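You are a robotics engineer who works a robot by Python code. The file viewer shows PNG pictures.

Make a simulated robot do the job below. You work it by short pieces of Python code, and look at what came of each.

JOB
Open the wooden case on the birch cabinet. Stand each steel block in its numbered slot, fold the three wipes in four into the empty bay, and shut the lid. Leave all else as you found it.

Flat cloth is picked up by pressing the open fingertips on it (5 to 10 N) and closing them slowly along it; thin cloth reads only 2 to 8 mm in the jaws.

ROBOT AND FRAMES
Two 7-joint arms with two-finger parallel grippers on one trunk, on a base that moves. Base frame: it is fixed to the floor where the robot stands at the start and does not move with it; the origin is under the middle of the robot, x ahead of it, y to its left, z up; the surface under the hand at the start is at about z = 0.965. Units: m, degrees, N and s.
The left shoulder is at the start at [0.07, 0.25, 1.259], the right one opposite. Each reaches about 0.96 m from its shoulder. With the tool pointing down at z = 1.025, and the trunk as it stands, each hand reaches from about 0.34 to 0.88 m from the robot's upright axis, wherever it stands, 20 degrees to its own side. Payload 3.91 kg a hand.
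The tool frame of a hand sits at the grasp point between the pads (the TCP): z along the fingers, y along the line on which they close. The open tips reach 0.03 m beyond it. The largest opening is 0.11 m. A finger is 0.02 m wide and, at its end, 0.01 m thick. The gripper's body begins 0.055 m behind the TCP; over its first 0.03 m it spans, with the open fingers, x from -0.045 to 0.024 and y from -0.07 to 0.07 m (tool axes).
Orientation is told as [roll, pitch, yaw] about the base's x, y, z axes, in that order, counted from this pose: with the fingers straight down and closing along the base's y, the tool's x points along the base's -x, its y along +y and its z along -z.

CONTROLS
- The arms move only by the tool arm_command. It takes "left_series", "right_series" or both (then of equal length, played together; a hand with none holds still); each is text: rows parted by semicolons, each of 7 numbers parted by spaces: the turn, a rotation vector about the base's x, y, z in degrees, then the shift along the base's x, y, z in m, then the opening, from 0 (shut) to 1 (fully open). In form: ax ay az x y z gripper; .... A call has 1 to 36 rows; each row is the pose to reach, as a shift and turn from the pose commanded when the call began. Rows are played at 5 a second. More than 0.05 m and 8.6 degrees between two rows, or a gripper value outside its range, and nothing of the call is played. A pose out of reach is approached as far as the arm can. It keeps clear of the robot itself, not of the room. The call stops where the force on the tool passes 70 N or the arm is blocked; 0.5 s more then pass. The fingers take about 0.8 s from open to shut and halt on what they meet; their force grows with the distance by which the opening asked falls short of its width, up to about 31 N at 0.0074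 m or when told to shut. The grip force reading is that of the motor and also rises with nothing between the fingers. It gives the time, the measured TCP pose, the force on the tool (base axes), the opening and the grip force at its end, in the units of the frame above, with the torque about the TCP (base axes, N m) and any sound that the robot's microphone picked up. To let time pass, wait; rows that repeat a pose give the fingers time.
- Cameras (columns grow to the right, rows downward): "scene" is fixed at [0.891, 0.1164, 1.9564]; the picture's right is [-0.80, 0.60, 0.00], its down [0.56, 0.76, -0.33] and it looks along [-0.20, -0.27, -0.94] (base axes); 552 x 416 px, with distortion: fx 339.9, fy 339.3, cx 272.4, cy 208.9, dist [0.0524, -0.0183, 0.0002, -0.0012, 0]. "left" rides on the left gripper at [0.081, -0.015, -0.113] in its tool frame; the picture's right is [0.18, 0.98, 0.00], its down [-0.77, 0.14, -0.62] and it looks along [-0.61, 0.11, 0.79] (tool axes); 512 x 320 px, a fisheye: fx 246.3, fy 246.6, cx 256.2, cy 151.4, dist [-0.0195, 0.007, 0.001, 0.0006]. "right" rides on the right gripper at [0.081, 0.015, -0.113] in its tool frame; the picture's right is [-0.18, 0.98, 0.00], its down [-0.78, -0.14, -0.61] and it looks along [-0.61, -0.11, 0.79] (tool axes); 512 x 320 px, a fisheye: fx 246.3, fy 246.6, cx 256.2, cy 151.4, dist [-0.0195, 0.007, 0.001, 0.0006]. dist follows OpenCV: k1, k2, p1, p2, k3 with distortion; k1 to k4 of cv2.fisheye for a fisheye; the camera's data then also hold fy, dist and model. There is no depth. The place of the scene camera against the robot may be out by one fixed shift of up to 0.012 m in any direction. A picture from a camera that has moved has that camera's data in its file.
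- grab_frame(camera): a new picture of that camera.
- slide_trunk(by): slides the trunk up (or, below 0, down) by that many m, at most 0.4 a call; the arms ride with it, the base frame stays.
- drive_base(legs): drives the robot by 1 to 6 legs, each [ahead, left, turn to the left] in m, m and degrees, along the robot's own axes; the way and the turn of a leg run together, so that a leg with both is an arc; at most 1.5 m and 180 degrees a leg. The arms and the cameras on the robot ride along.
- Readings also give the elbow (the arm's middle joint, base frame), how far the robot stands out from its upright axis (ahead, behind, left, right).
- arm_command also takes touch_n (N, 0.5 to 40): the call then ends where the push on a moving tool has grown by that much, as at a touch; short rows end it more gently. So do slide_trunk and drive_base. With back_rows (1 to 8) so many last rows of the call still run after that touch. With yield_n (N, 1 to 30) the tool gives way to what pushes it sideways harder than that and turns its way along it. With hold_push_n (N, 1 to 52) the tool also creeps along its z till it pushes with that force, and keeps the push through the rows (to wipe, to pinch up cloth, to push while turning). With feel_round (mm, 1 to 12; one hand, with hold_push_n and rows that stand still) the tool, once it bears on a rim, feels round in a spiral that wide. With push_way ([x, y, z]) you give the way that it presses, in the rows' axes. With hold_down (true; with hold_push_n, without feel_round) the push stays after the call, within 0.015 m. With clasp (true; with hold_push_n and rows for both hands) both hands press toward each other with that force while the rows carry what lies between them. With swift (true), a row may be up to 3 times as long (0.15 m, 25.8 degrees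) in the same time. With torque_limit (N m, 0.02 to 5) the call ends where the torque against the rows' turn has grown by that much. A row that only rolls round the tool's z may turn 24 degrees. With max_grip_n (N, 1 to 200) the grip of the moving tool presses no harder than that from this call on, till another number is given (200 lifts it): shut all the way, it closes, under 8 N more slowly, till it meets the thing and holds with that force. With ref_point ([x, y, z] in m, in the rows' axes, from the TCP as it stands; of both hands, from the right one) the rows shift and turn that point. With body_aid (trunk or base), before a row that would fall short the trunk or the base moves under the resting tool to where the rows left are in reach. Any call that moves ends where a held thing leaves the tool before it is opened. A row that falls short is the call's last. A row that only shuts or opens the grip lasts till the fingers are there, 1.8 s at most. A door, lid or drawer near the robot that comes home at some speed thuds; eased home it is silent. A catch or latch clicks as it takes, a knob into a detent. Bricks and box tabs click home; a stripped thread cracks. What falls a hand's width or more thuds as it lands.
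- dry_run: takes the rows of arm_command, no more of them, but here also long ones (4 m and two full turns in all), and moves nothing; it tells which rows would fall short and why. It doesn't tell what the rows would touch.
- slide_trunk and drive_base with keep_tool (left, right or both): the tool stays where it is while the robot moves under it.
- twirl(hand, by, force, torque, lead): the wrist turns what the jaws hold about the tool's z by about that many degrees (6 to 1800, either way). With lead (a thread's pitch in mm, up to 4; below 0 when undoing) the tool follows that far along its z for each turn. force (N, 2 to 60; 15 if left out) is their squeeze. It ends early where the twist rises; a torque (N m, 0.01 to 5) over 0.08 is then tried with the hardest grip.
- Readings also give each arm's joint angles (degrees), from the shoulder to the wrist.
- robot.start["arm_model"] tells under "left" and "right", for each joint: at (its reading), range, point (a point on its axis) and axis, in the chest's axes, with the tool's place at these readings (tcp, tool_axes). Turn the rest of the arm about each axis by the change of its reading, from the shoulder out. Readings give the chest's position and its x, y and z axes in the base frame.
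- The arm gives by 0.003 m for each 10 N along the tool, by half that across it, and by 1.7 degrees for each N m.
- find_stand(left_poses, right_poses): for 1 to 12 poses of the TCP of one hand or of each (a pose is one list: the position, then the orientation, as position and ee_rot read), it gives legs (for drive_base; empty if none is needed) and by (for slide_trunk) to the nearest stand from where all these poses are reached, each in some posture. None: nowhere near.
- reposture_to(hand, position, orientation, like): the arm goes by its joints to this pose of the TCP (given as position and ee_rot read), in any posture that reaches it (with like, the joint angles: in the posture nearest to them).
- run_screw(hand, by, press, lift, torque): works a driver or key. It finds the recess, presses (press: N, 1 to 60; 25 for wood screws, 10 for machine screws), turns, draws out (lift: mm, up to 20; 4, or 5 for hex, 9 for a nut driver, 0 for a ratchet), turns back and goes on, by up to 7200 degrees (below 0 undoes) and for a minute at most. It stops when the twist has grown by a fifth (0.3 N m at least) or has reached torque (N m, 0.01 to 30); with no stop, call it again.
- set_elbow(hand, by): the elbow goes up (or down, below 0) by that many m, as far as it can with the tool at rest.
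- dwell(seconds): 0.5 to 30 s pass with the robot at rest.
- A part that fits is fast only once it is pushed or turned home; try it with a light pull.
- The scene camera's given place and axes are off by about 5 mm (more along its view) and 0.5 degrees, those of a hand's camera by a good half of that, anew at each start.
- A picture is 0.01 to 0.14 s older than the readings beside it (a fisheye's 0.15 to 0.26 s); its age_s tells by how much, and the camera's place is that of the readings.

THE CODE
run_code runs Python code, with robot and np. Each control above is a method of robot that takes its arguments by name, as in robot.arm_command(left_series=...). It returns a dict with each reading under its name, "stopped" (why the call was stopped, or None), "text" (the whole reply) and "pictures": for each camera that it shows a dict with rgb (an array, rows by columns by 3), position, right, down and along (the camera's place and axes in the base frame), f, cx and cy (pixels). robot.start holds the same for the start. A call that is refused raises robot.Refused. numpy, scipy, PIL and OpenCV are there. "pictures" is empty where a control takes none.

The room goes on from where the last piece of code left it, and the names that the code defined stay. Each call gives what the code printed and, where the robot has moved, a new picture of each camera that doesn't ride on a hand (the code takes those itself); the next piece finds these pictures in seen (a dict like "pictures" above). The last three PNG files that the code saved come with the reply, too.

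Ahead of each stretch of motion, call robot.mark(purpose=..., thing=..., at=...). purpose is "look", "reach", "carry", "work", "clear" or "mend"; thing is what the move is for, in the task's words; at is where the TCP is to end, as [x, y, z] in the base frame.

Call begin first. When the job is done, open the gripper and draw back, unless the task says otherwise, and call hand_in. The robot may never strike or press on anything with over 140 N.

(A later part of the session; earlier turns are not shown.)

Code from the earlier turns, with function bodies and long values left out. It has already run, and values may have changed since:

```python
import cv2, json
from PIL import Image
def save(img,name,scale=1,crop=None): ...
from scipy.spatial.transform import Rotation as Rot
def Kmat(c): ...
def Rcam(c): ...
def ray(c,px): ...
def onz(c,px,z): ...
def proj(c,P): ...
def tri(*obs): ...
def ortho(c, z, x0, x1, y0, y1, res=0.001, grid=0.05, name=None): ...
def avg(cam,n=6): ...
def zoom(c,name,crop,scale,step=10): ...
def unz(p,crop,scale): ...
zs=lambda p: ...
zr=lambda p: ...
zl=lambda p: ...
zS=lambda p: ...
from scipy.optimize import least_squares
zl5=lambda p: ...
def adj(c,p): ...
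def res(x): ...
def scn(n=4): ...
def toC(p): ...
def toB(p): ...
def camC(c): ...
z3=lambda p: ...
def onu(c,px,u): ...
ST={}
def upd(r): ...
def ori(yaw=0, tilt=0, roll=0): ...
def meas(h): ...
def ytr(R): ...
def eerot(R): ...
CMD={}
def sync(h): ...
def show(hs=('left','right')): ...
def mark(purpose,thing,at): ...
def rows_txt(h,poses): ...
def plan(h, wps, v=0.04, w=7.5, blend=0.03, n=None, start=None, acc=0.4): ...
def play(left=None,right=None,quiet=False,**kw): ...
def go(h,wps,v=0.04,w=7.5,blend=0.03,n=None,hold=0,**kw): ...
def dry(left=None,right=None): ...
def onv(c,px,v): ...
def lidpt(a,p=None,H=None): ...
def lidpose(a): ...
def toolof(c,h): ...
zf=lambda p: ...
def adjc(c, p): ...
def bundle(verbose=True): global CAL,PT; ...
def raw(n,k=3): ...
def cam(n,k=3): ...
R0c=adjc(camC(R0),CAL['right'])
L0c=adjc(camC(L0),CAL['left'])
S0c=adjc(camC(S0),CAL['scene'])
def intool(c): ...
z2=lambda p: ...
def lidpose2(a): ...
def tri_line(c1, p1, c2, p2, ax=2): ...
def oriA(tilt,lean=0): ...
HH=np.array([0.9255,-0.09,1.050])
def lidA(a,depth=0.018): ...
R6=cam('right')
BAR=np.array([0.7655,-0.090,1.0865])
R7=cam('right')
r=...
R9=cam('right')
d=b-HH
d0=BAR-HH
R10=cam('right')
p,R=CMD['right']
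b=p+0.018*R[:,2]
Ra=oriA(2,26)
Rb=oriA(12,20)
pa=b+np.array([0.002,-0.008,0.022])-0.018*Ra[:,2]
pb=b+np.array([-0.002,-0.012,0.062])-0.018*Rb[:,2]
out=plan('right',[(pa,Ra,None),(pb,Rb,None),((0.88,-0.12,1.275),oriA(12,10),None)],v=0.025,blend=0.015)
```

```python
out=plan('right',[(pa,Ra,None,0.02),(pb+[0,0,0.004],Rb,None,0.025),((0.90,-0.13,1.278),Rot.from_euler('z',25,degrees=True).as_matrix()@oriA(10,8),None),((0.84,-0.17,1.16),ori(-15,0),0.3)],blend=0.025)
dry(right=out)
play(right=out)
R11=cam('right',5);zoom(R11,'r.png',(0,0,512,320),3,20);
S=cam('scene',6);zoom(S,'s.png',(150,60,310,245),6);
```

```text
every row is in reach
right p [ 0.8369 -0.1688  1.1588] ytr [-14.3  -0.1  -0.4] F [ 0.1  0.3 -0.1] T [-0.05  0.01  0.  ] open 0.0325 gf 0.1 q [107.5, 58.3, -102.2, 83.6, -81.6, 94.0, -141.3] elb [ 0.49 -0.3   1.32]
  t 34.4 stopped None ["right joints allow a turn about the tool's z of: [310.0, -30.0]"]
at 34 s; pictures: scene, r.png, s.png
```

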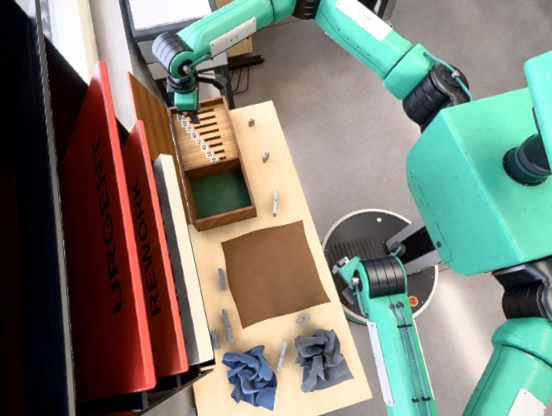

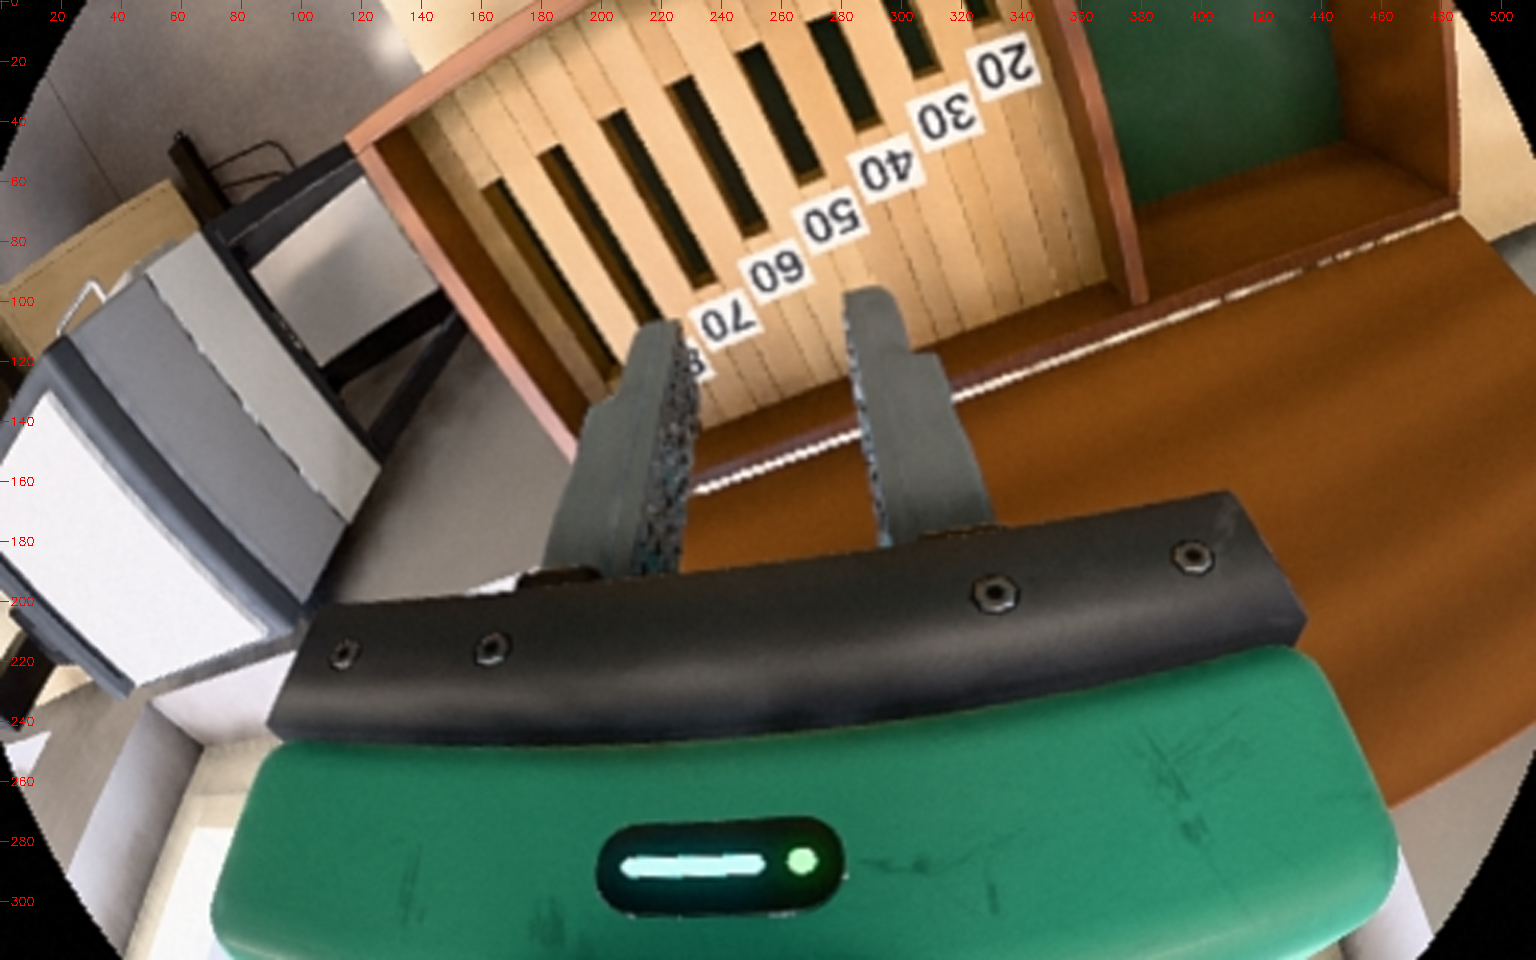

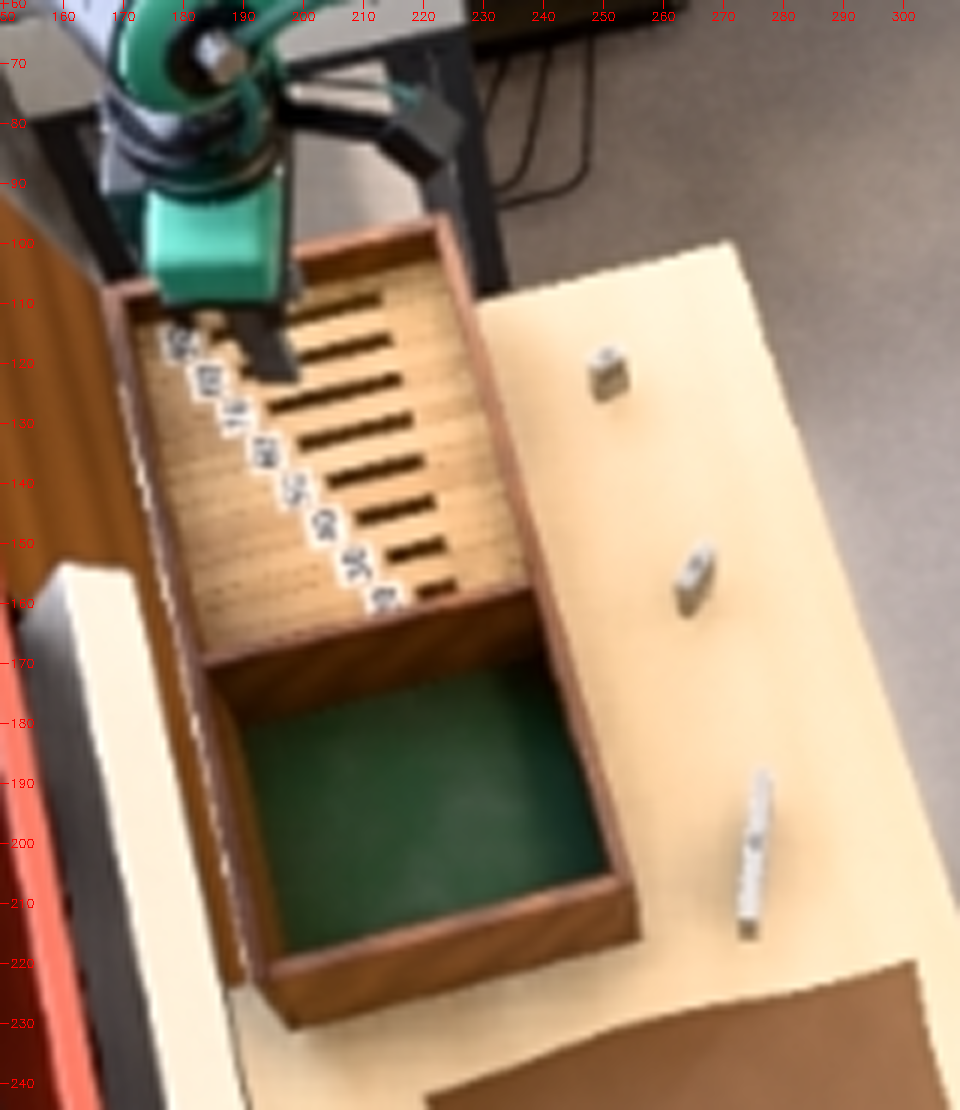

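```python
z6=lambda p: unz(p,(150,60),6)
print('50 front',tri((R11,z3((750,47))),(R9,z3((453,526))),(S,z6((423,460)))))
print('50 back',tri((R11,z3((813,180))),(R9,z3((535,518))),(S,z6((328,482)))))
print('40 back',tri((R11,z3((870,129))),(R9,z3((507,472))),(S,z6((357,519)))))
print('30 back',tri((R11,z3((929,77))),(R9,z3((480,427))),(S,z6((388,557)))))
print('60 front',tri((R11,z3((679,80))),(R9,z3((465,572))),(S,z6((412,418)))))
print('rim fr',tri((R11,z3((345,140))),(S,z6((445,213)))))
print('div back',tri((R11,z3((1141,301))),(S,z6((205,659)))))
print('bay floor bl',tri((R11,z3((1345,142))),(R9,z3((513,55)))), onu(R11,z3((1345,142)),0.918))
for zz,c,nm in ((1.022,R11,'r.png'),):
    ortho(c,zz,0.73,0.95,-0.30,0.13,res=0.0003,grid=0.02,name=nm)
ortho(S,1.022,0.73,0.95,-0.30,0.13,res=0.0003,grid=0.02,name='s.png');
ortho(R11,1.049,0.73,0.95,-0.30,0.13,res=0.0003,grid=0.02,name='r2.png');
```

```text
50 front (array([ 0.7893, -0.152 ,  1.0259]), [0.0023, 0.0014, 0.0025])
50 back (array([ 0.839 , -0.153 ,  1.0244]), [0.0016, 0.0011, 0.0022])
40 back (array([ 0.8295, -0.1284,  1.0244]), [0.0017, 0.0014, 0.0021])
30 back (array([ 0.8196, -0.1037,  1.0239]), [0.0015, 0.0014, 0.0019])
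60 front (array([ 0.7893, -0.177 ,  1.0267]), [0.0021, 0.001, 0.0023])
rim fr (array([ 0.7462, -0.279 ,  1.0473]), [0.001, 0.001])
div back (array([ 0.9163, -0.0593,  1.0441]), [0.0018, 0.0018])
bay floor bl (array([0.8813, 0.0585, 1.0386]), [0.0103, 0.0103]) [0.918  0.1046 0.9659]
at 34 s; pictures: r.png, s.png, r2.png
```

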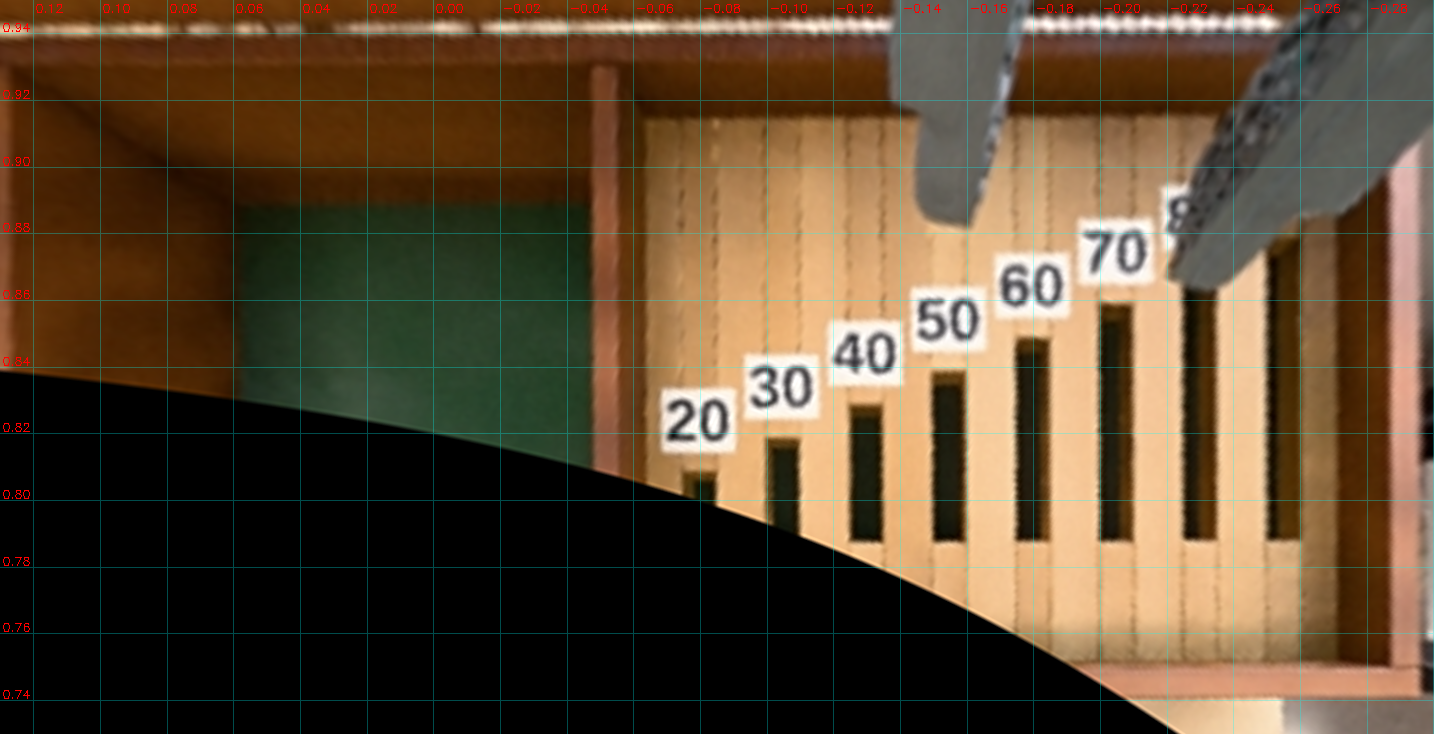

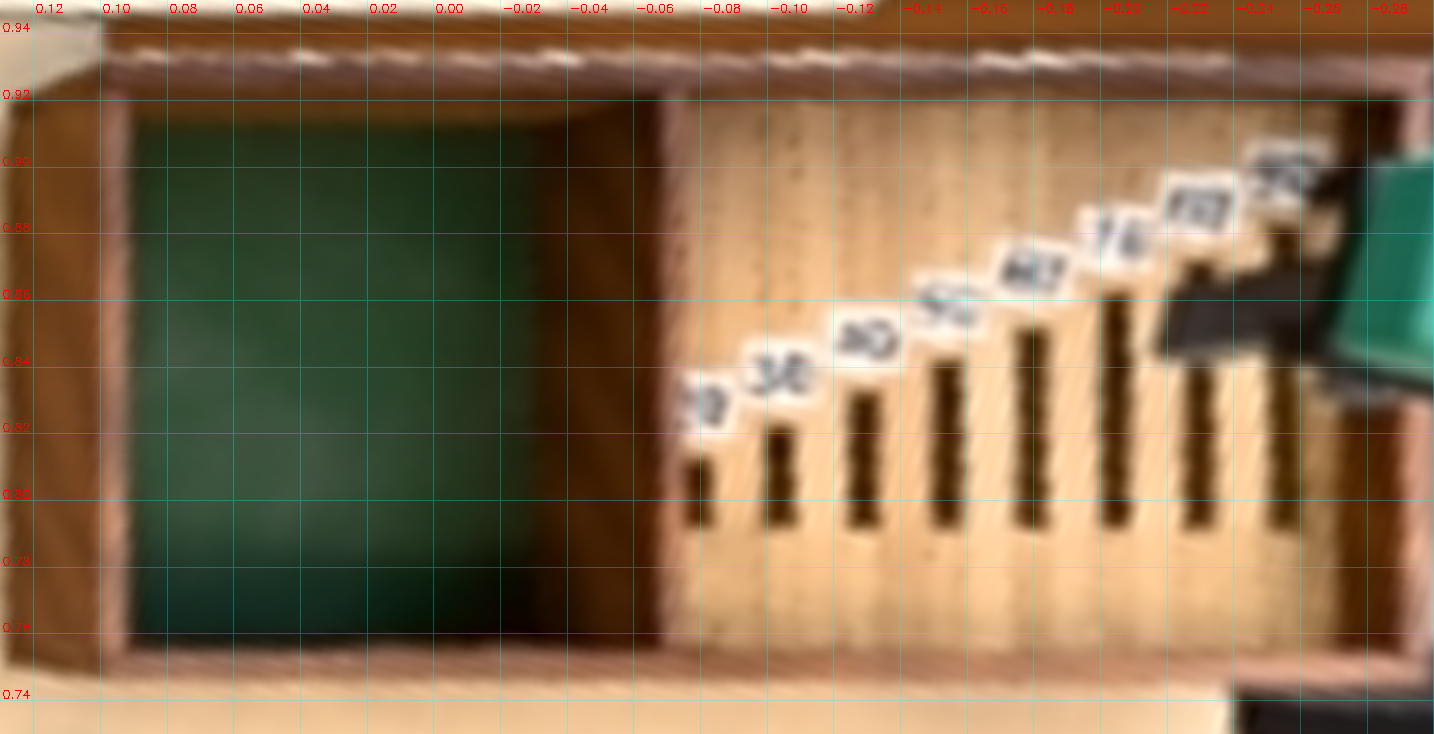

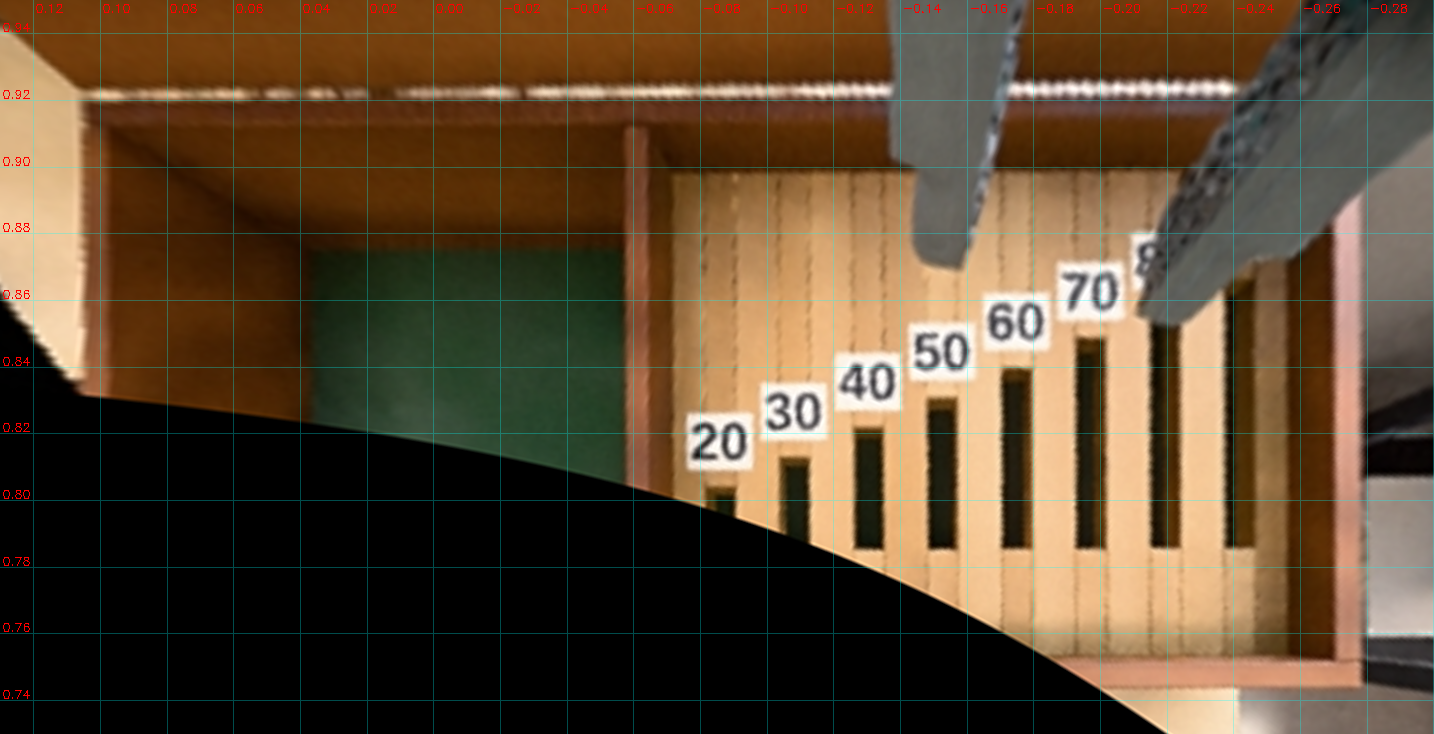

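```python
from scipy.ndimage import map_coordinates,gaussian_filter
def handmask(c,opening=None):
    # True where the gripper hides the view
    m=np.zeros(c['rgb'].shape[:2],np.uint8);pT,RT=c['tool'];o=(c.get('opening') if opening is None else opening)/2
    for s in(-1,1):
        for (z0,z1,th) in((0.031,-0.002,0.0105),(0.001,-0.06,0.0155)):
            P=[pT+RT@np.array([x_,s*y_,z_]) for x_ in(-.0105,.0105) for y_ in(o-.0003,o+th) for z_ in np.linspace(z0,z1,4)]
            cv2.fillConvexPoly(m,cv2.convexHull(np.round(proj(c,P)).astype(np.int32)),1)
    P=[pT+RT@np.array([0.024,y_,-0.054]) for y_ in np.linspace(-.075,.075,12)]
    q=proj(c,P);poly=np.vstack([[0,q[0,1]+40],q,[512,q[-1,1]+20],[512,320],[0,320]])
    cv2.fillPoly(m,[np.round(poly).astype(np.int32)],1)
    return cv2.dilate(m,np.ones((3,3),np.uint8))>0
_cam=cam
def cam(n,k=4):
    c=_cam(n,k)
    if n!='scene': c['opening']=ST[n+'_opening']
    return c
def fit_edges(c,model,x0,prior,mask=None,rng=(5,3,2),step=0.002,minc=6,gray=None,verbose=True):
    # model(x) -> list of (A,B,sign); sign>0: brighter on the right of A->B in the picture, 0: any
    img=np.asarray(c['rgb']).astype(float) if gray is None else gray
    if img.ndim==2: img=img[...,None]
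    x=np.array(x0,float);xp=x.copy();prior=np.array(prior,float)
    segs=model(x);ts=[(np.arange(n)+.5)/n*(1-2*e)+e for n,e in[(max(2,int(np.linalg.norm(B-A)/step)),min(.25,0.0015/np.linalg.norm(B-A))) for A,B,s in segs]]
    def pts(x):
        sg=model(x);return np.vstack([A+np.outer(t,B-A) for (A,B,s),t in zip(sg,ts)]),np.vstack([np.tile((B-A)/np.linalg.norm(B-A),(len(t),1)) for (A,B,s),t in zip(sg,ts)])
    sign=np.concatenate([np.full(len(t),s) for (A,B,s),t in zip(segs,ts)]);sid=np.concatenate([np.full(len(t),i) for i,t in enumerate(ts)])
    H,W=img.shape[:2]
    for r in rng:
        P,D=pts(x);q=proj(c,P);d=proj(c,P+D*1e-4)-q;d/=np.linalg.norm(d,axis=1)[:,None];n=np.c_[-d[:,1],d[:,0]]
        o=np.arange(-r-1,r+1.01,0.25);sp=q[:,None]+o[None,:,None]*n[:,None]
        pr=np.stack([np.mean([map_coordinates(img[...,k],[sp[...,1]+a*d[:,1:2],sp[...,0]+a*d[:,0:1]],order=1,mode='nearest') for a in(-.7,0,.7)],0) for k in range(img.shape[2])],-1)
        g=(pr[:,4:]-pr[:,:-4]);oo=o[2:-2]
        gm=np.where(sign[:,None]!=0,g.mean(-1)*sign[:,None],np.sqrt((g**2).mean(-1)))
        k=gm.argmax(1);pk=gm.max(1);off=np.zeros(len(k))
        for i in range(len(k)):
            a,b=max(0,k[i]-5),k[i]+6;w_=np.clip(gm[i,a:b]-.5*pk[i],0,None);off[i]=(w_*oo[a:b]).sum()/max(w_.sum(),1e-9)
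        ok=(pk>minc)&(k>0)&(k<len(oo)-1)&(q[:,0]>3)&(q[:,0]<W-4)&(q[:,1]>3)&(q[:,1]<H-4)
        if mask is not None: ok&=~mask[np.clip(q[:,1].round().astype(int),0,H-1),np.clip(q[:,0].round().astype(int),0,W-1)]
        tg=q+off[:,None]*n
        f=lambda x: np.r_[(((proj(c,pts(x)[0])-tg)*n).sum(1))[ok]/0.4,(x-xp)/prior]
        s=least_squares(f,x,loss='cauchy',x_scale=prior);x=s.x
    e=s.fun[:ok.sum()]*0.4
    if verbose: print('fit n',ok.sum(),'med px',np.median(np.abs(e)).round(2),'x',x.round(5))
    return x,tg[ok]
def overlay(c,segs,name,scale=6,margin=25,pts=None,crop=None):
    Q=[proj(c,np.linspace(s[0],s[1],8)) for s in segs];A=np.vstack(Q);H,W=c['rgb'].shape[:2]
    crop=crop or (int(max(0,A[:,0].min()-margin)),int(max(0,A[:,1].min()-margin)),int(min(W,A[:,0].max()+margin)),int(min(H,A[:,1].max()+margin)))
    scale=min(scale,1500/(crop[2]-crop[0]),1100/(crop[3]-crop[1]));scale=max(1,int(scale))
    im=zoom(c,None,crop,scale)
    for q,s in zip(Q,segs): cv2.polylines(im,[np.round((q-crop[:2]+.5)*scale*16-8).astype(np.int32)],False,s[3] if len(s)>3 else (255,0,0),1,cv2.LINE_AA,4)
    if pts is not None:
        for q in pts: cv2.circle(im,tuple(np.round((q-crop[:2]+.5)*scale).astype(int)),1,(0,255,0),-1)
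    if name: Image.fromarray(im).save(name)
    return im
# plate frame: origin at the front end of slot 50's centre line
def plateT(x): return np.array(x[:3]),Rot.from_rotvec(x[3:6]).as_matrix()
def slot_c(L): return np.array([L/2000+0.0005,-(L-50)/10*0.025,0])
def plate_model(x,Ls=range(20,100,10),w=None,e=None):
    p,R=plateT(x);w=(x[6] if w is None else w)/2;e=x[7] if e is None else e;out=[]
    for L in Ls:
        c_=slot_c(L);h=(L/1000+e)/2
        P=[p+R@(c_+[a,b,0]) for a,b in((-h,-w),(h,-w),(h,w),(-h,w))]
        out+=[(P[i],P[(i+1)%4],1) for i in range(4)]
    return out
R11['opening']=0.0325
xp,tg=fit_edges(R11,plate_model,[0.7877,-0.1547,1.022,0,0,0,0.01,0.001],[.005,.005,.005,.01,.01,.01,.002,.002],handmask(R11),rng=(3,2,2))
overlay(R11,plate_model(xp),'r.png',pts=tg);
```

```text
fit n 465 med px 0.07 x [ 0.7877 -0.1547  1.0222 -0.0054  0.0021  0.0021  0.0101  0.0011]
at 34 s; pictures: r.png
```

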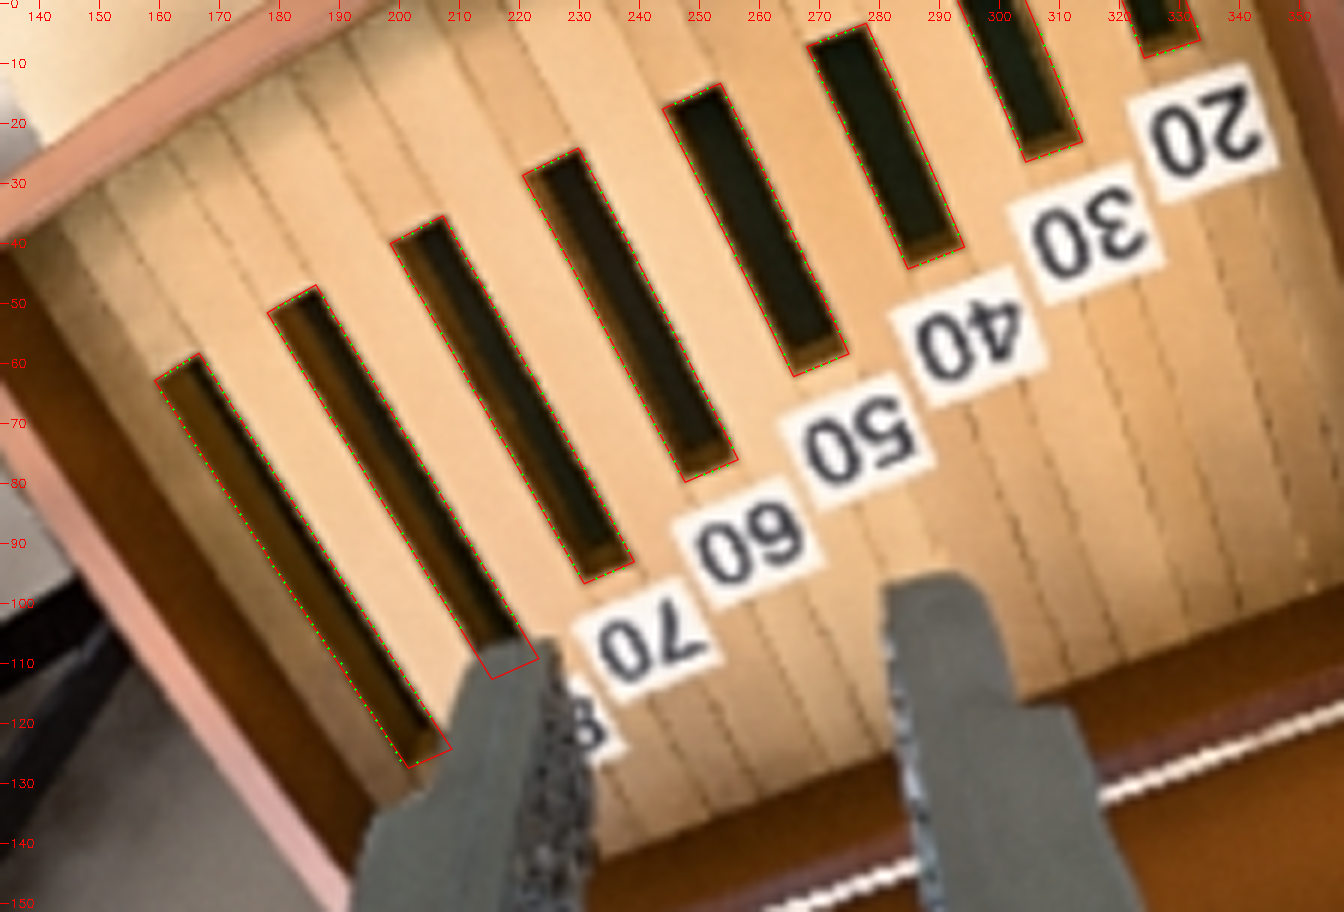

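```python
PLATE=xp.copy()
ZT=0.9635
def block_corners(p,R,L,T=0.009,H=0.035):
    return {(a,b,c_):p+R@np.array([a*L/2000,b*T/2,c_*H/2]) for a in(-1,1) for b in(-1,1) for c_ in(-1,1)}
def block_edges(p,R,L,campos,T=0.009,H=0.035,top_only=False):
    C=block_corners(p,R,L,T,H);half=np.array([L/2000,T/2,H/2]);loc=R.T@(campos-p)
    vis=lambda ax,s: s*loc[ax]>half[ax]+0.002
    out=[]
    for ax in range(3):
        o=[i for i in range(3) if i!=ax]
        for s0 in(-1,1):
            for s1 in(-1,1):
                if not(vis(o[0],s0) or vis(o[1],s1)): continue
                if top_only and not(ax!=2 and s1==1): continue
                k=[0,0,0];k[o[0]]=s0;k[o[1]]=s1;k[ax]=-1;A=C[tuple(k)];k[ax]=1;B=C[tuple(k)]
                out.append((A,B,0))
    return out
def blk_pose(x): return np.array([x[0],x[1],x[3]]),Rot.from_euler('z',x[2],degrees=True).as_matrix()
im=ortho(S0c,0.9985,0.62,0.98,-0.25,0.58,res=0.00055,grid=0.02,name='s.png')
overlay(R6,block_edges(*blk_pose([0.6692,-0.0703,30,0.981]),30,R6['position']),'r.png');
```

```text
at 34 s; pictures: s.png, r.png
```

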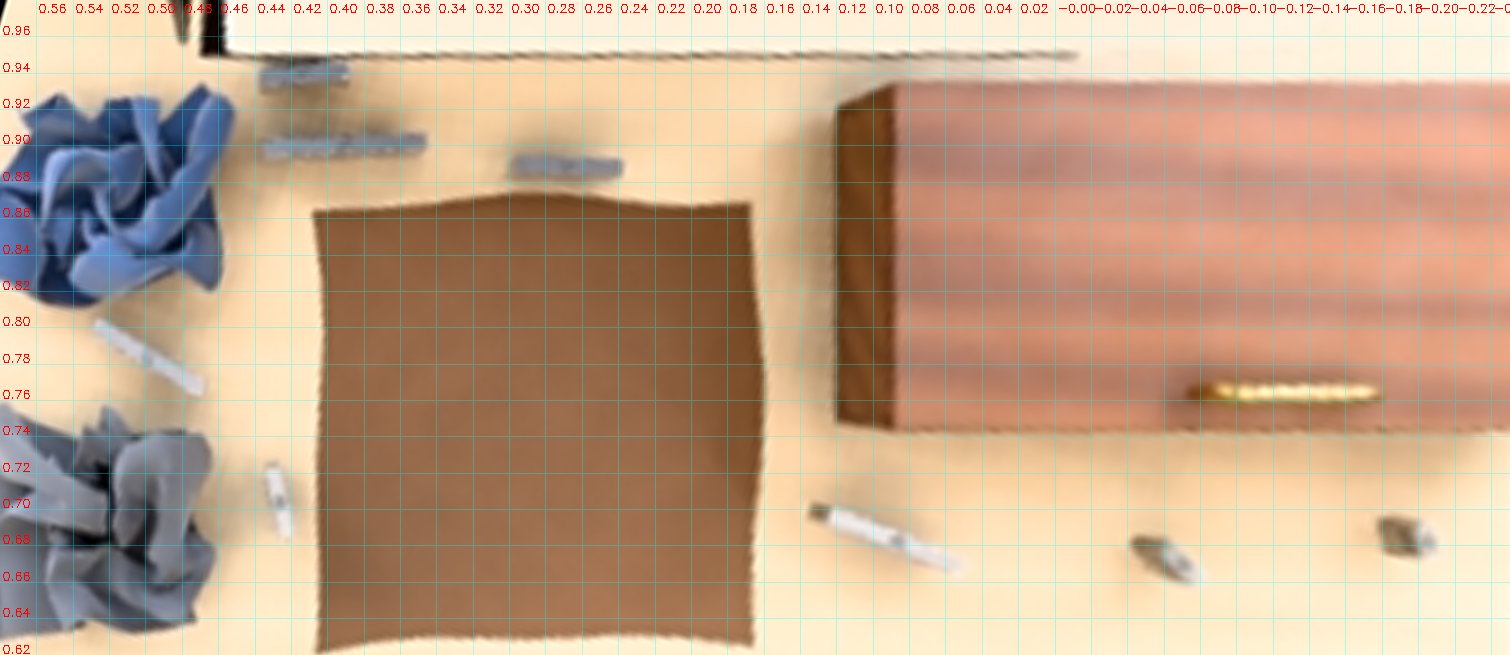

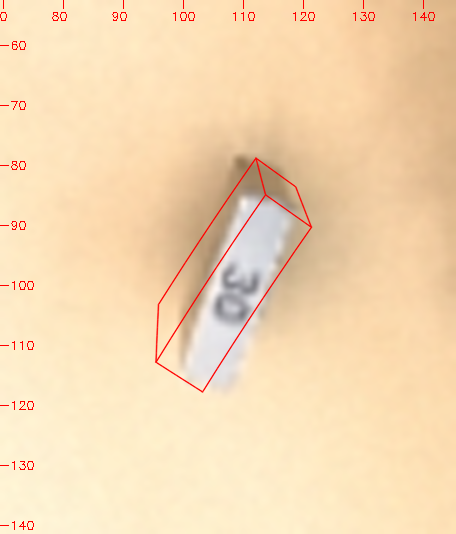

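```python
BLK={20:[0.6835,-0.205,12],30:[0.6692,-0.0703,45],80:[0.6835,0.086,66],40:[0.7045,0.4268,14],70:[0.784,0.4985,58],60:[0.888,0.267,89],90:[0.9005,0.391,-86.5],50:[0.939,0.413,-87.5]}
def fit_block(c,L,x0,prior=(.004,.004,5,.002),rng=(4,3,2),top_only=False,minc=6):
    m=lambda x: block_edges(*blk_pose(x),L,c['position'],top_only=top_only)
    n0=m(np.array(x0,float))
    def model(x):  # keep the set of visible edges fixed
        p0,R0_=blk_pose(np.array(x0,float));p,R=blk_pose(x)
        return [(p+R@R0_.T@(A-p0),p+R@R0_.T@(B-p0),s) for A,B,s in n0]
    x,tg=fit_edges(c,model,x0,prior,handmask(c) if 'opening' in c else None,rng=rng,minc=minc)
    return x,model(x),tg
ims=[]
def tile(ims,name):
    h=max(i.shape[0] for i in ims);Image.fromarray(np.hstack([np.pad(i,((0,h-i.shape[0]),(0,4),(0,0))) for i in ims])).save(name)
for c,L in ((R6,30),(R0c,20),(R0c,30),(L0c,80),(L0c,40)):
    x_,sg,tg=fit_block(c,L,BLK[L]+[0.981]);ims.append(overlay(c,sg,None,5,10,tg))
tile(ims,'r.png')
```

```text
fit n 96 med px 0.33 x [ 0.6696 -0.0713 47.1714  0.9781]
fit n 92 med px 0.25 x [ 0.682  -0.2055 10.9893  0.9798]
fit n 76 med px 0.2 x [ 0.6696 -0.0698 47.1841  0.9772]
fit n 158 med px 0.13 x [ 0.6809  0.0881 68.9944  0.9764]
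fit n 118 med px 0.2 x [ 0.7057  0.4284 13.6079  0.9725]
at 34 s; pictures: r.png
```

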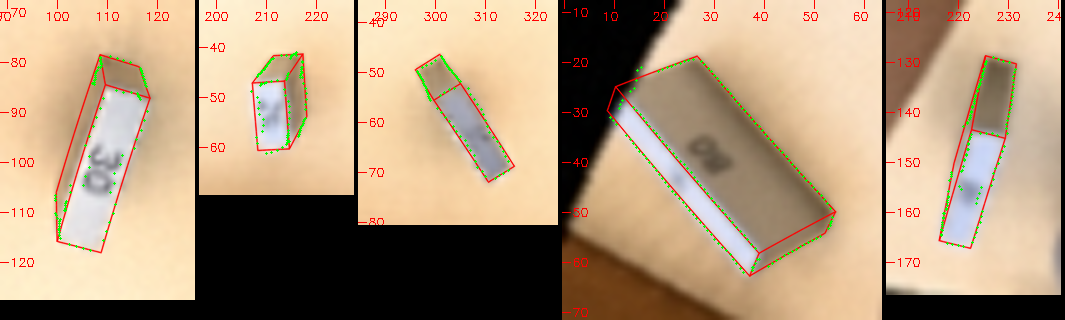

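```python
BLK[30]=[0.6696,-0.0707,47.2];BLK[20]=[0.682,-0.2055,11];BLK[80]=[0.682,0.087,68]
L=30;u_,v_,a_=BLK[L];Rg=ori(a_-90)
mark('reach','steel block 30',(u_,v_,1.012))
go('right',[((0.69,-0.083,1.125),ori(a_-90+3),0.45),((u_,v_,1.06),Rg,0.45)],blend=0.04)
c=cam('right');x_,sg,tg=fit_block(c,L,BLK[L]+[0.979],prior=(.004,.004,5,.003));overlay(c,sg,'r.png',8,30,tg);PRE30=c
```

```text
right p [ 0.6659 -0.0694  1.0591] ytr [-42.1   0.1  -0.6] F [ 0.4 -0.2  0. ] T [0.01 0.06 0.01] open 0.0477 gf 0.1 q [104.0, 70.7, -107.7, 123.1, -88.7, 84.3, -86.5] elb [ 0.42 -0.34  1.29]
  t 36.4 stopped None ["right joints allow a turn about the tool's z of: [250.0, -80.0]"]
fit n 86 med px 0.15 x [ 0.6682 -0.0703 45.2578  0.9753]
at 36 s; pictures: scene, r.png
```

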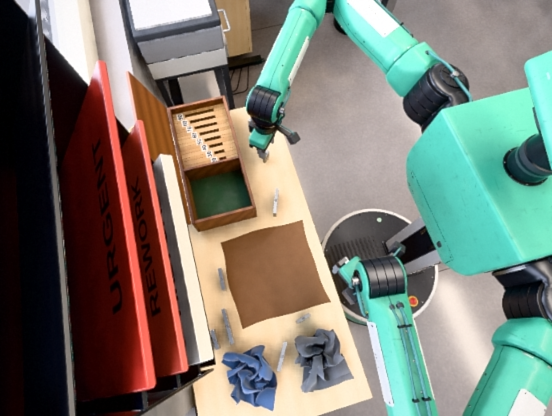

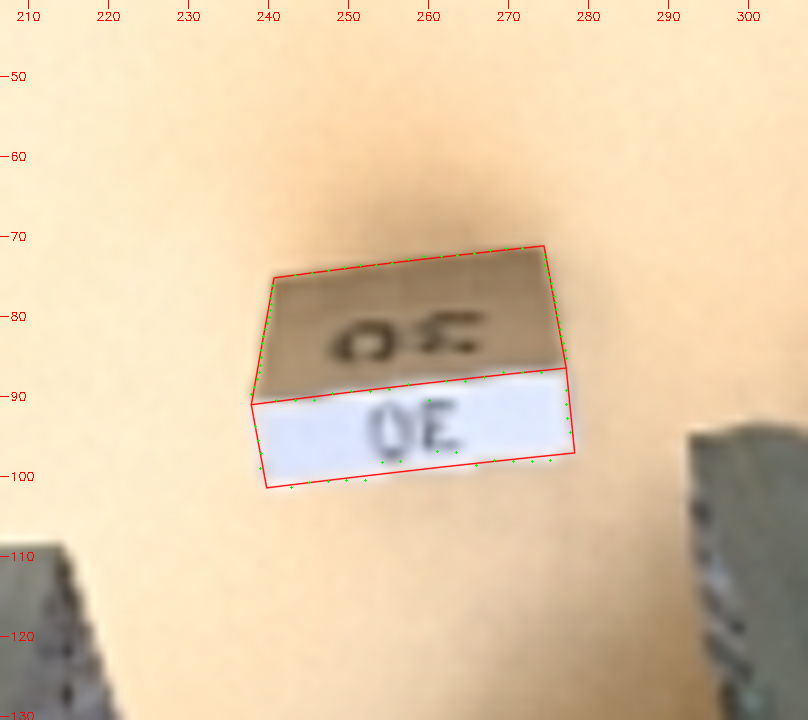

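```python
sync('right')
go('right',[((0.6688,-0.0707,1.011),ori(45.6-90),0.40)],v=0.03)
GR30=cam('right')
go('right',[(None,None,0.0)],n=1,max_grip_n=200)
c=cam('right');x_,sg,tg=fit_block(c,L,list(x_[:3])+[0.978],prior=(.003,.003,3,.003));overlay(c,sg,'r0.png',8,30,tg)
def slot_pose(L,xp=None):
    p,R=plateT(PLATE if xp is None else xp);return p+R@slot_c(L),R
pT,RT=c['tool'];pb_,Rb_=blk_pose(x_);HELD=(RT.T@(pb_-pT),RT.T@Rb_);print(HELD)
```

```text
right p [ 0.6684 -0.0701  1.0109] ytr [-44.4  -0.   -0.1] F [-0.1 -0.  -0.3] T [ 0.   -0.01  0.  ] open 0.045 gf 0.0 q [99.9, 70.0, -111.4, 122.0, -93.7, 78.0, -84.1] elb [ 0.42 -0.34  1.28]
  t 37.4 stopped None ["right joints allow a turn about the tool's z of: [250.0, -80.0]"]
right p [ 0.6684 -0.0708  1.0117] ytr [-44.4  -0.1  -0.1] F [-0.   0.1  0.6] T [0.03 0.06 0.  ] open 0.0291 gf 31.0 q [100.0, 70.0, -111.3, 121.9, -93.5, 78.1, -84.3] elb [ 0.42 -0.34  1.28]
  t 38.0 stopped None ["right joints allow a turn about the tool's z of: [250.0, -80.0]"]
fit n 42 med px 0.1 x [ 0.6687 -0.0721 45.5856  0.9809]
(array([-0.0011, -0.0006,  0.0308]), array([[-0.0003,  1.    ,  0.0017],
       [ 1.    ,  0.0003, -0.0017],
       [-0.0017,  0.0017, -1.    ]]))
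at 38 s; pictures: scene, r0.png
```

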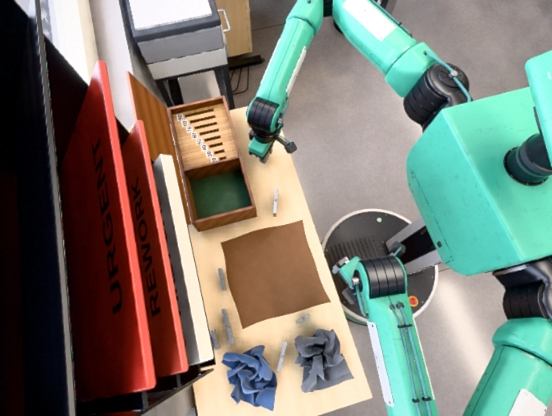

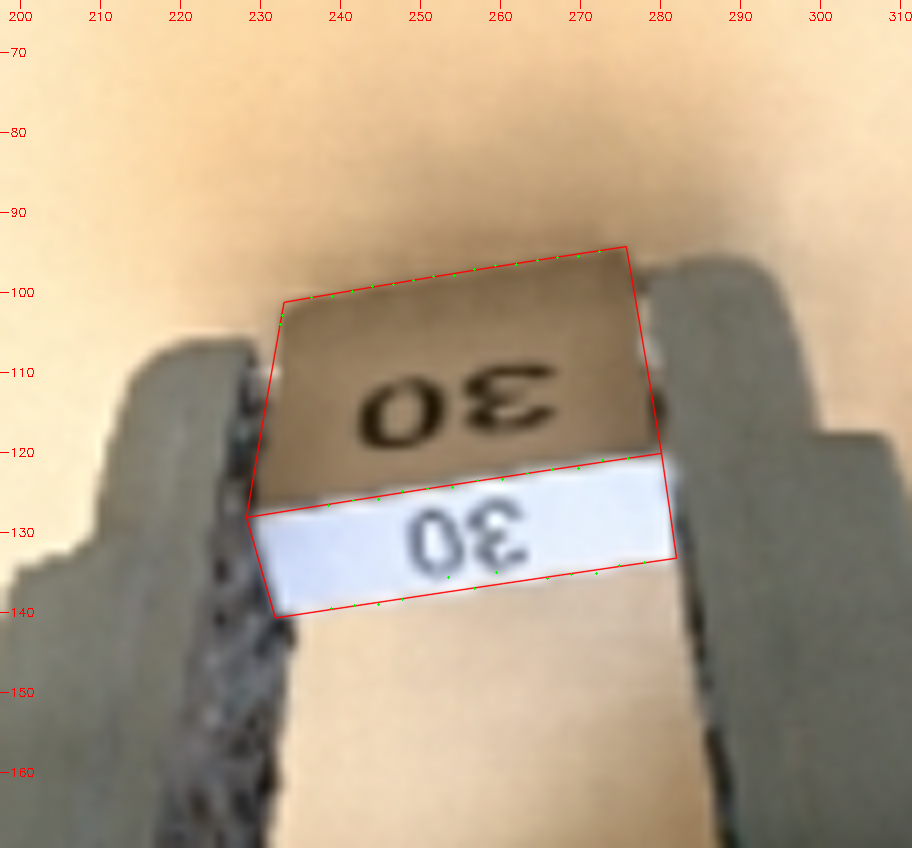

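```python
xg,sg,tg=fit_block(GR30,L,list(x_[:3])+[0.978],prior=(.003,.003,3,.004))
pT,RT=GR30['tool'];print(RT.T@(blk_pose(xg)[0]-pT))
def tool_for(L,held,h,xp=None,flip=None):
    # tool pose that puts the held block's bottom h above the slot plate
    ps,Rs=slot_pose(L,xp);yaw=np.degrees(np.arctan2(Rs[1,0],Rs[0,0]))
    cur=CMD['right'][1]@held[1]
    best=None
    for f in(0,180):
        Rb=Rot.from_euler('z',yaw+f,degrees=True).as_matrix();RT=Rb@held[1].T
        y=ytr(RT)[0]
        if -135<y<45: best=(ps+[0,0,h+0.0175]-RT@held[0],RT)
    return best
HELD=(np.array([-0.001,-0.0003,0.032]),HELD[1])
ph,Rh=tool_for(L,HELD,0.005);print(ph,ytr(Rh))
mark('carry','steel block 30',ph-[0,0,0.018])
p0=CMD['right'][0]
go('right',[((p0[0],p0[1],1.125),ori(-55),None),((ph[0],ph[1],1.125),Rh,None),(ph,Rh,None,0.025)],blend=0.035,hold=1)
c=cam('right');H30=c
zoom(c,'r.png',(130,0,390,200),5);
```

```text
fit n 84 med px 0.16 x [ 0.6691 -0.0714 45.278   0.9771]
[-0.0014 -0.0005  0.0338]
[ 0.8035 -0.1037  1.0764] [-89.8678  -0.1     -0.1   ]
right p [ 0.8033 -0.1039  1.0767] ytr [-89.9  -0.4  -0.1] F [ 0.2 -0.2 -1.1] T [0.01 0.03 0.01] open 0.0291 gf 31.0 q [103.6, 58.9, -107.2, 96.2, -83.3, 83.6, -54.4] elb [ 0.49 -0.3   1.31]
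  t 40.9 stopped None ["right joints allow a turn about the tool's z of: [230.0, -110.0]"]
at 41 s; pictures: scene, r.png
```

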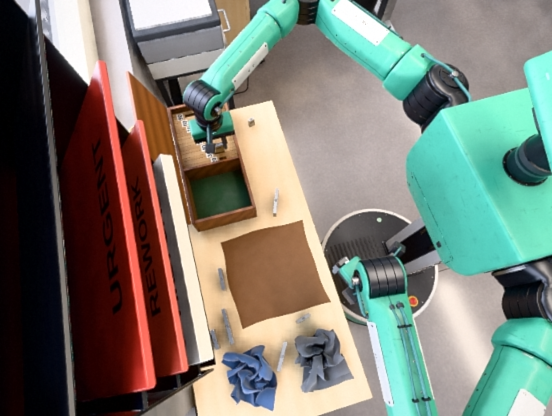

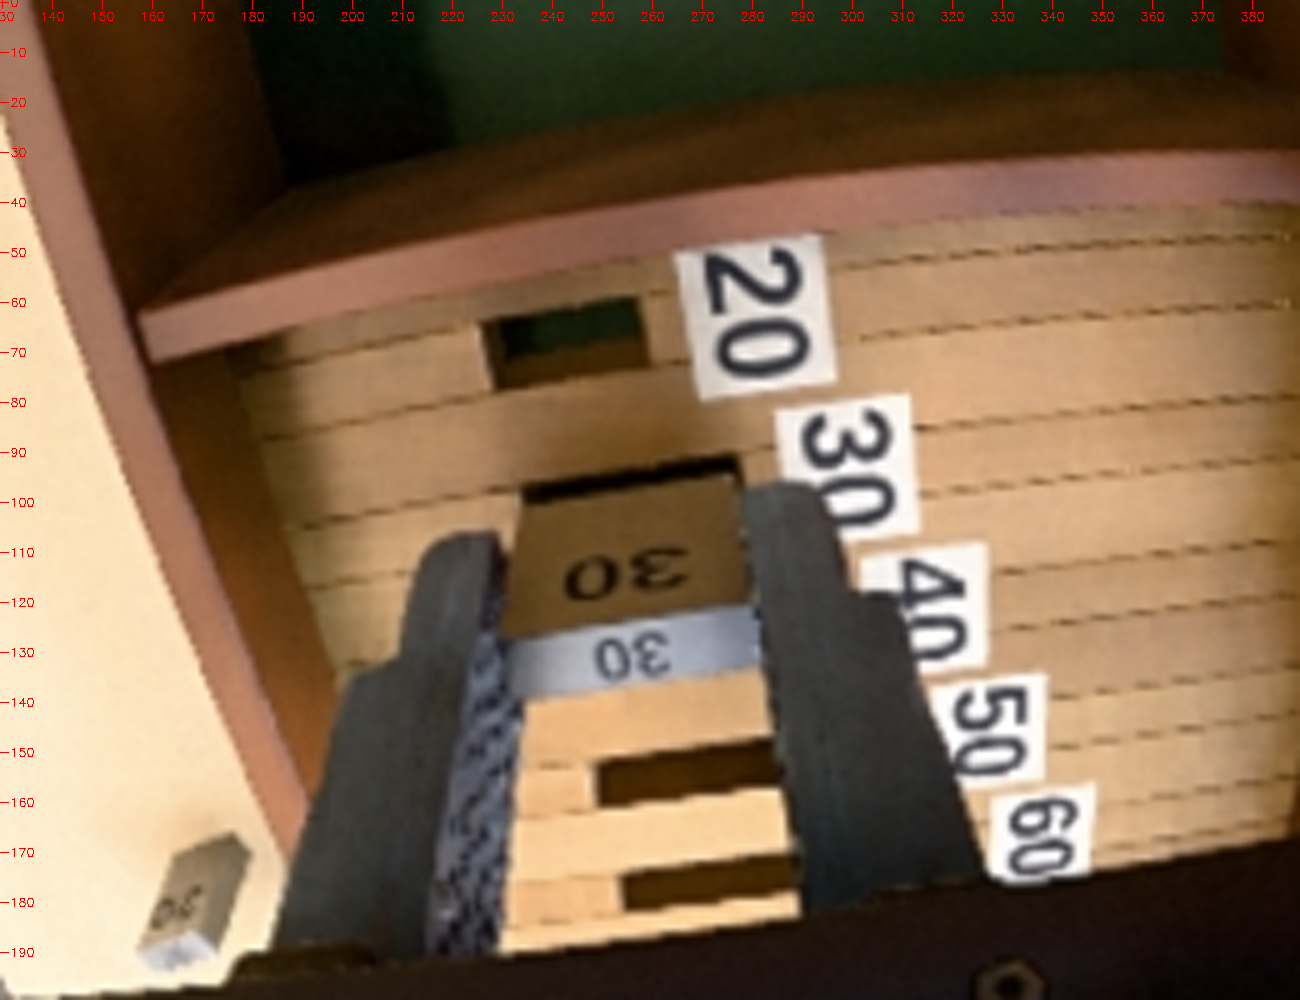

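```python
def label_model(x,lab,Ls=range(20,100,10)):
    p,R=plateT(x);out=[]
    for L in Ls:
        c_=slot_c(L)+[L/2000+lab[0],lab[3],0];h,w=lab[1]/2,lab[2]/2
        P=[p+R@(c_+[a,b,0]) for a,b in((-h,-w),(h,-w),(h,w),(-h,w))]
        out+=[(P[i],P[(i+1)%4],-1) for i in range(4)]
    return out
blue=lambda c: c['rgb'][...,2].astype(float)
LAB,tg=fit_edges(R11,lambda l: label_model(PLATE,l,range(20,80,10)),[0.0158,0.019,0.022,0],[.003,.003,.003,.001],handmask(R11),rng=(2,2,1.5),gray=blue(R11))
def boxmask(c,p,R,L,grow=2):
    m=np.zeros(c['rgb'].shape[:2],np.uint8);C=block_corners(p,R,L);P=list(C.values())
    P+=[(a+b)/2 for a in P for b in P]
    cv2.fillConvexPoly(m,cv2.convexHull(np.round(proj(c,P)).astype(np.int32)),1)
    return cv2.dilate(m,np.ones((2*grow+1,2*grow+1),np.uint8))>0
PLACED=[]
def fit_plate(c,L=None,held=None,x0=None):
    m=handmask(c);pT,RT=c['tool']
    if held is not None: m|=boxmask(c,pT+RT@held[0],RT@held[1],L,1)
    for l in PLACED:
        ps,Rs=slot_pose(l);m|=boxmask(c,ps+[0,0,0.0045],Rs,l,3)
    # the divider and the rim
    mm=np.zeros(m.shape,np.uint8)
    for P in ([[a,b,z_] for a in np.linspace(0.752,0.915,8) for b in(-0.0645,-0.056) for z_ in(1.022,1.048)],):
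        q=proj(c,P).reshape(8,4,2)
        for i in range(7): cv2.fillConvexPoly(mm,cv2.convexHull(np.round(q[i:i+2].reshape(-1,2)).astype(np.int32)),1)
    m|=cv2.dilate(mm,np.ones((3,3),np.uint8))>0
    mod=lambda x: plate_model(np.r_[x[:6],x[6:8]])+label_model(x,LAB+np.array([0,x[8],x[8],0]))
    x0=np.r_[PLATE,0] if x0 is None else x0
    x,tg=fit_edges(c,mod,x0,[.003,.003,.003,.006,.006,.006,.0005,.0005,.0005],m,rng=(4,2.5,1.5),gray=blue(c),minc=8)
    return x,mod(x),tg
def fit_held(c,L,held,pz=0.0015,rng=(2.5,2,1.5),pr=(0.02,0.03,0.03),pxy=(.002,.002)):
    t=intool(c);t['tool']=(np.zeros(3),np.eye(3))
    e0=block_edges(held[0],held[1],L,t['position'])
    def pose(x): return held[0]+x[:3],Rot.from_rotvec(x[3:6]).as_matrix()@held[1]
    def model(x):
        p,R=pose(x);return [(p+R@held[1].T@(A-held[0]),p+R@held[1].T@(B-held[0]),s) for A,B,s in e0]
    x,tg=fit_edges(t,model,np.zeros(6),[pxy[0],pxy[1],pz,*pr],handmask(t),rng=rng,step=0.001)
    pT,RT=c['tool']
    return pose(x),[(pT+RT@A,pT+RT@B,0,(0,0,255)) for A,B,s in model(x)],tg
def offset(c,L,held,xp):
    pT,RT=c['tool'];ps,Rs=slot_pose(L,xp);Rb=RT@held[1];pb=pT+RT@held[0]-0.0175*Rb[:,2]
    rel=Rs.T@Rb
    if rel[0,0]<0: rel=rel@np.diag([-1,-1,1])
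    return Rs.T@(pb-ps),Rot.from_matrix(rel).as_rotvec(degrees=True)
xp,sg,tg=fit_plate(c,L,HELD)
h2,sg2,tg2=fit_held(c,L,HELD,pr=(0.003,0.01,0.02))
print(h2[0],offset(c,L,h2,xp),offset(c,L,HELD,xp))
overlay(c,sg+sg2,'r.png',6,pts=np.vstack([tg,tg2]),crop=(170,30,370,200));
```

```text
fit n 227 med px 0.09 x [0.016  0.0194 0.0225 0.0002]
fit n 220 med px 0.15 x [ 0.7878 -0.1546  1.0231 -0.0019 -0.0154 -0.005   0.0106  0.0017 -0.0002]
fit n 86 med px 0.1 x [-0.0012 -0.0001  0.0006 -0.0001  0.0126 -0.0008]
[-0.0022 -0.0004  0.0325] (array([-0.0007, -0.0008,  0.0035]), array([1.1355, 0.8812, 0.4127])) (array([-0.0006,  0.0001,  0.004 ]), array([0.4114, 0.8844, 0.3727]))
at 41 s; pictures: r.png
```

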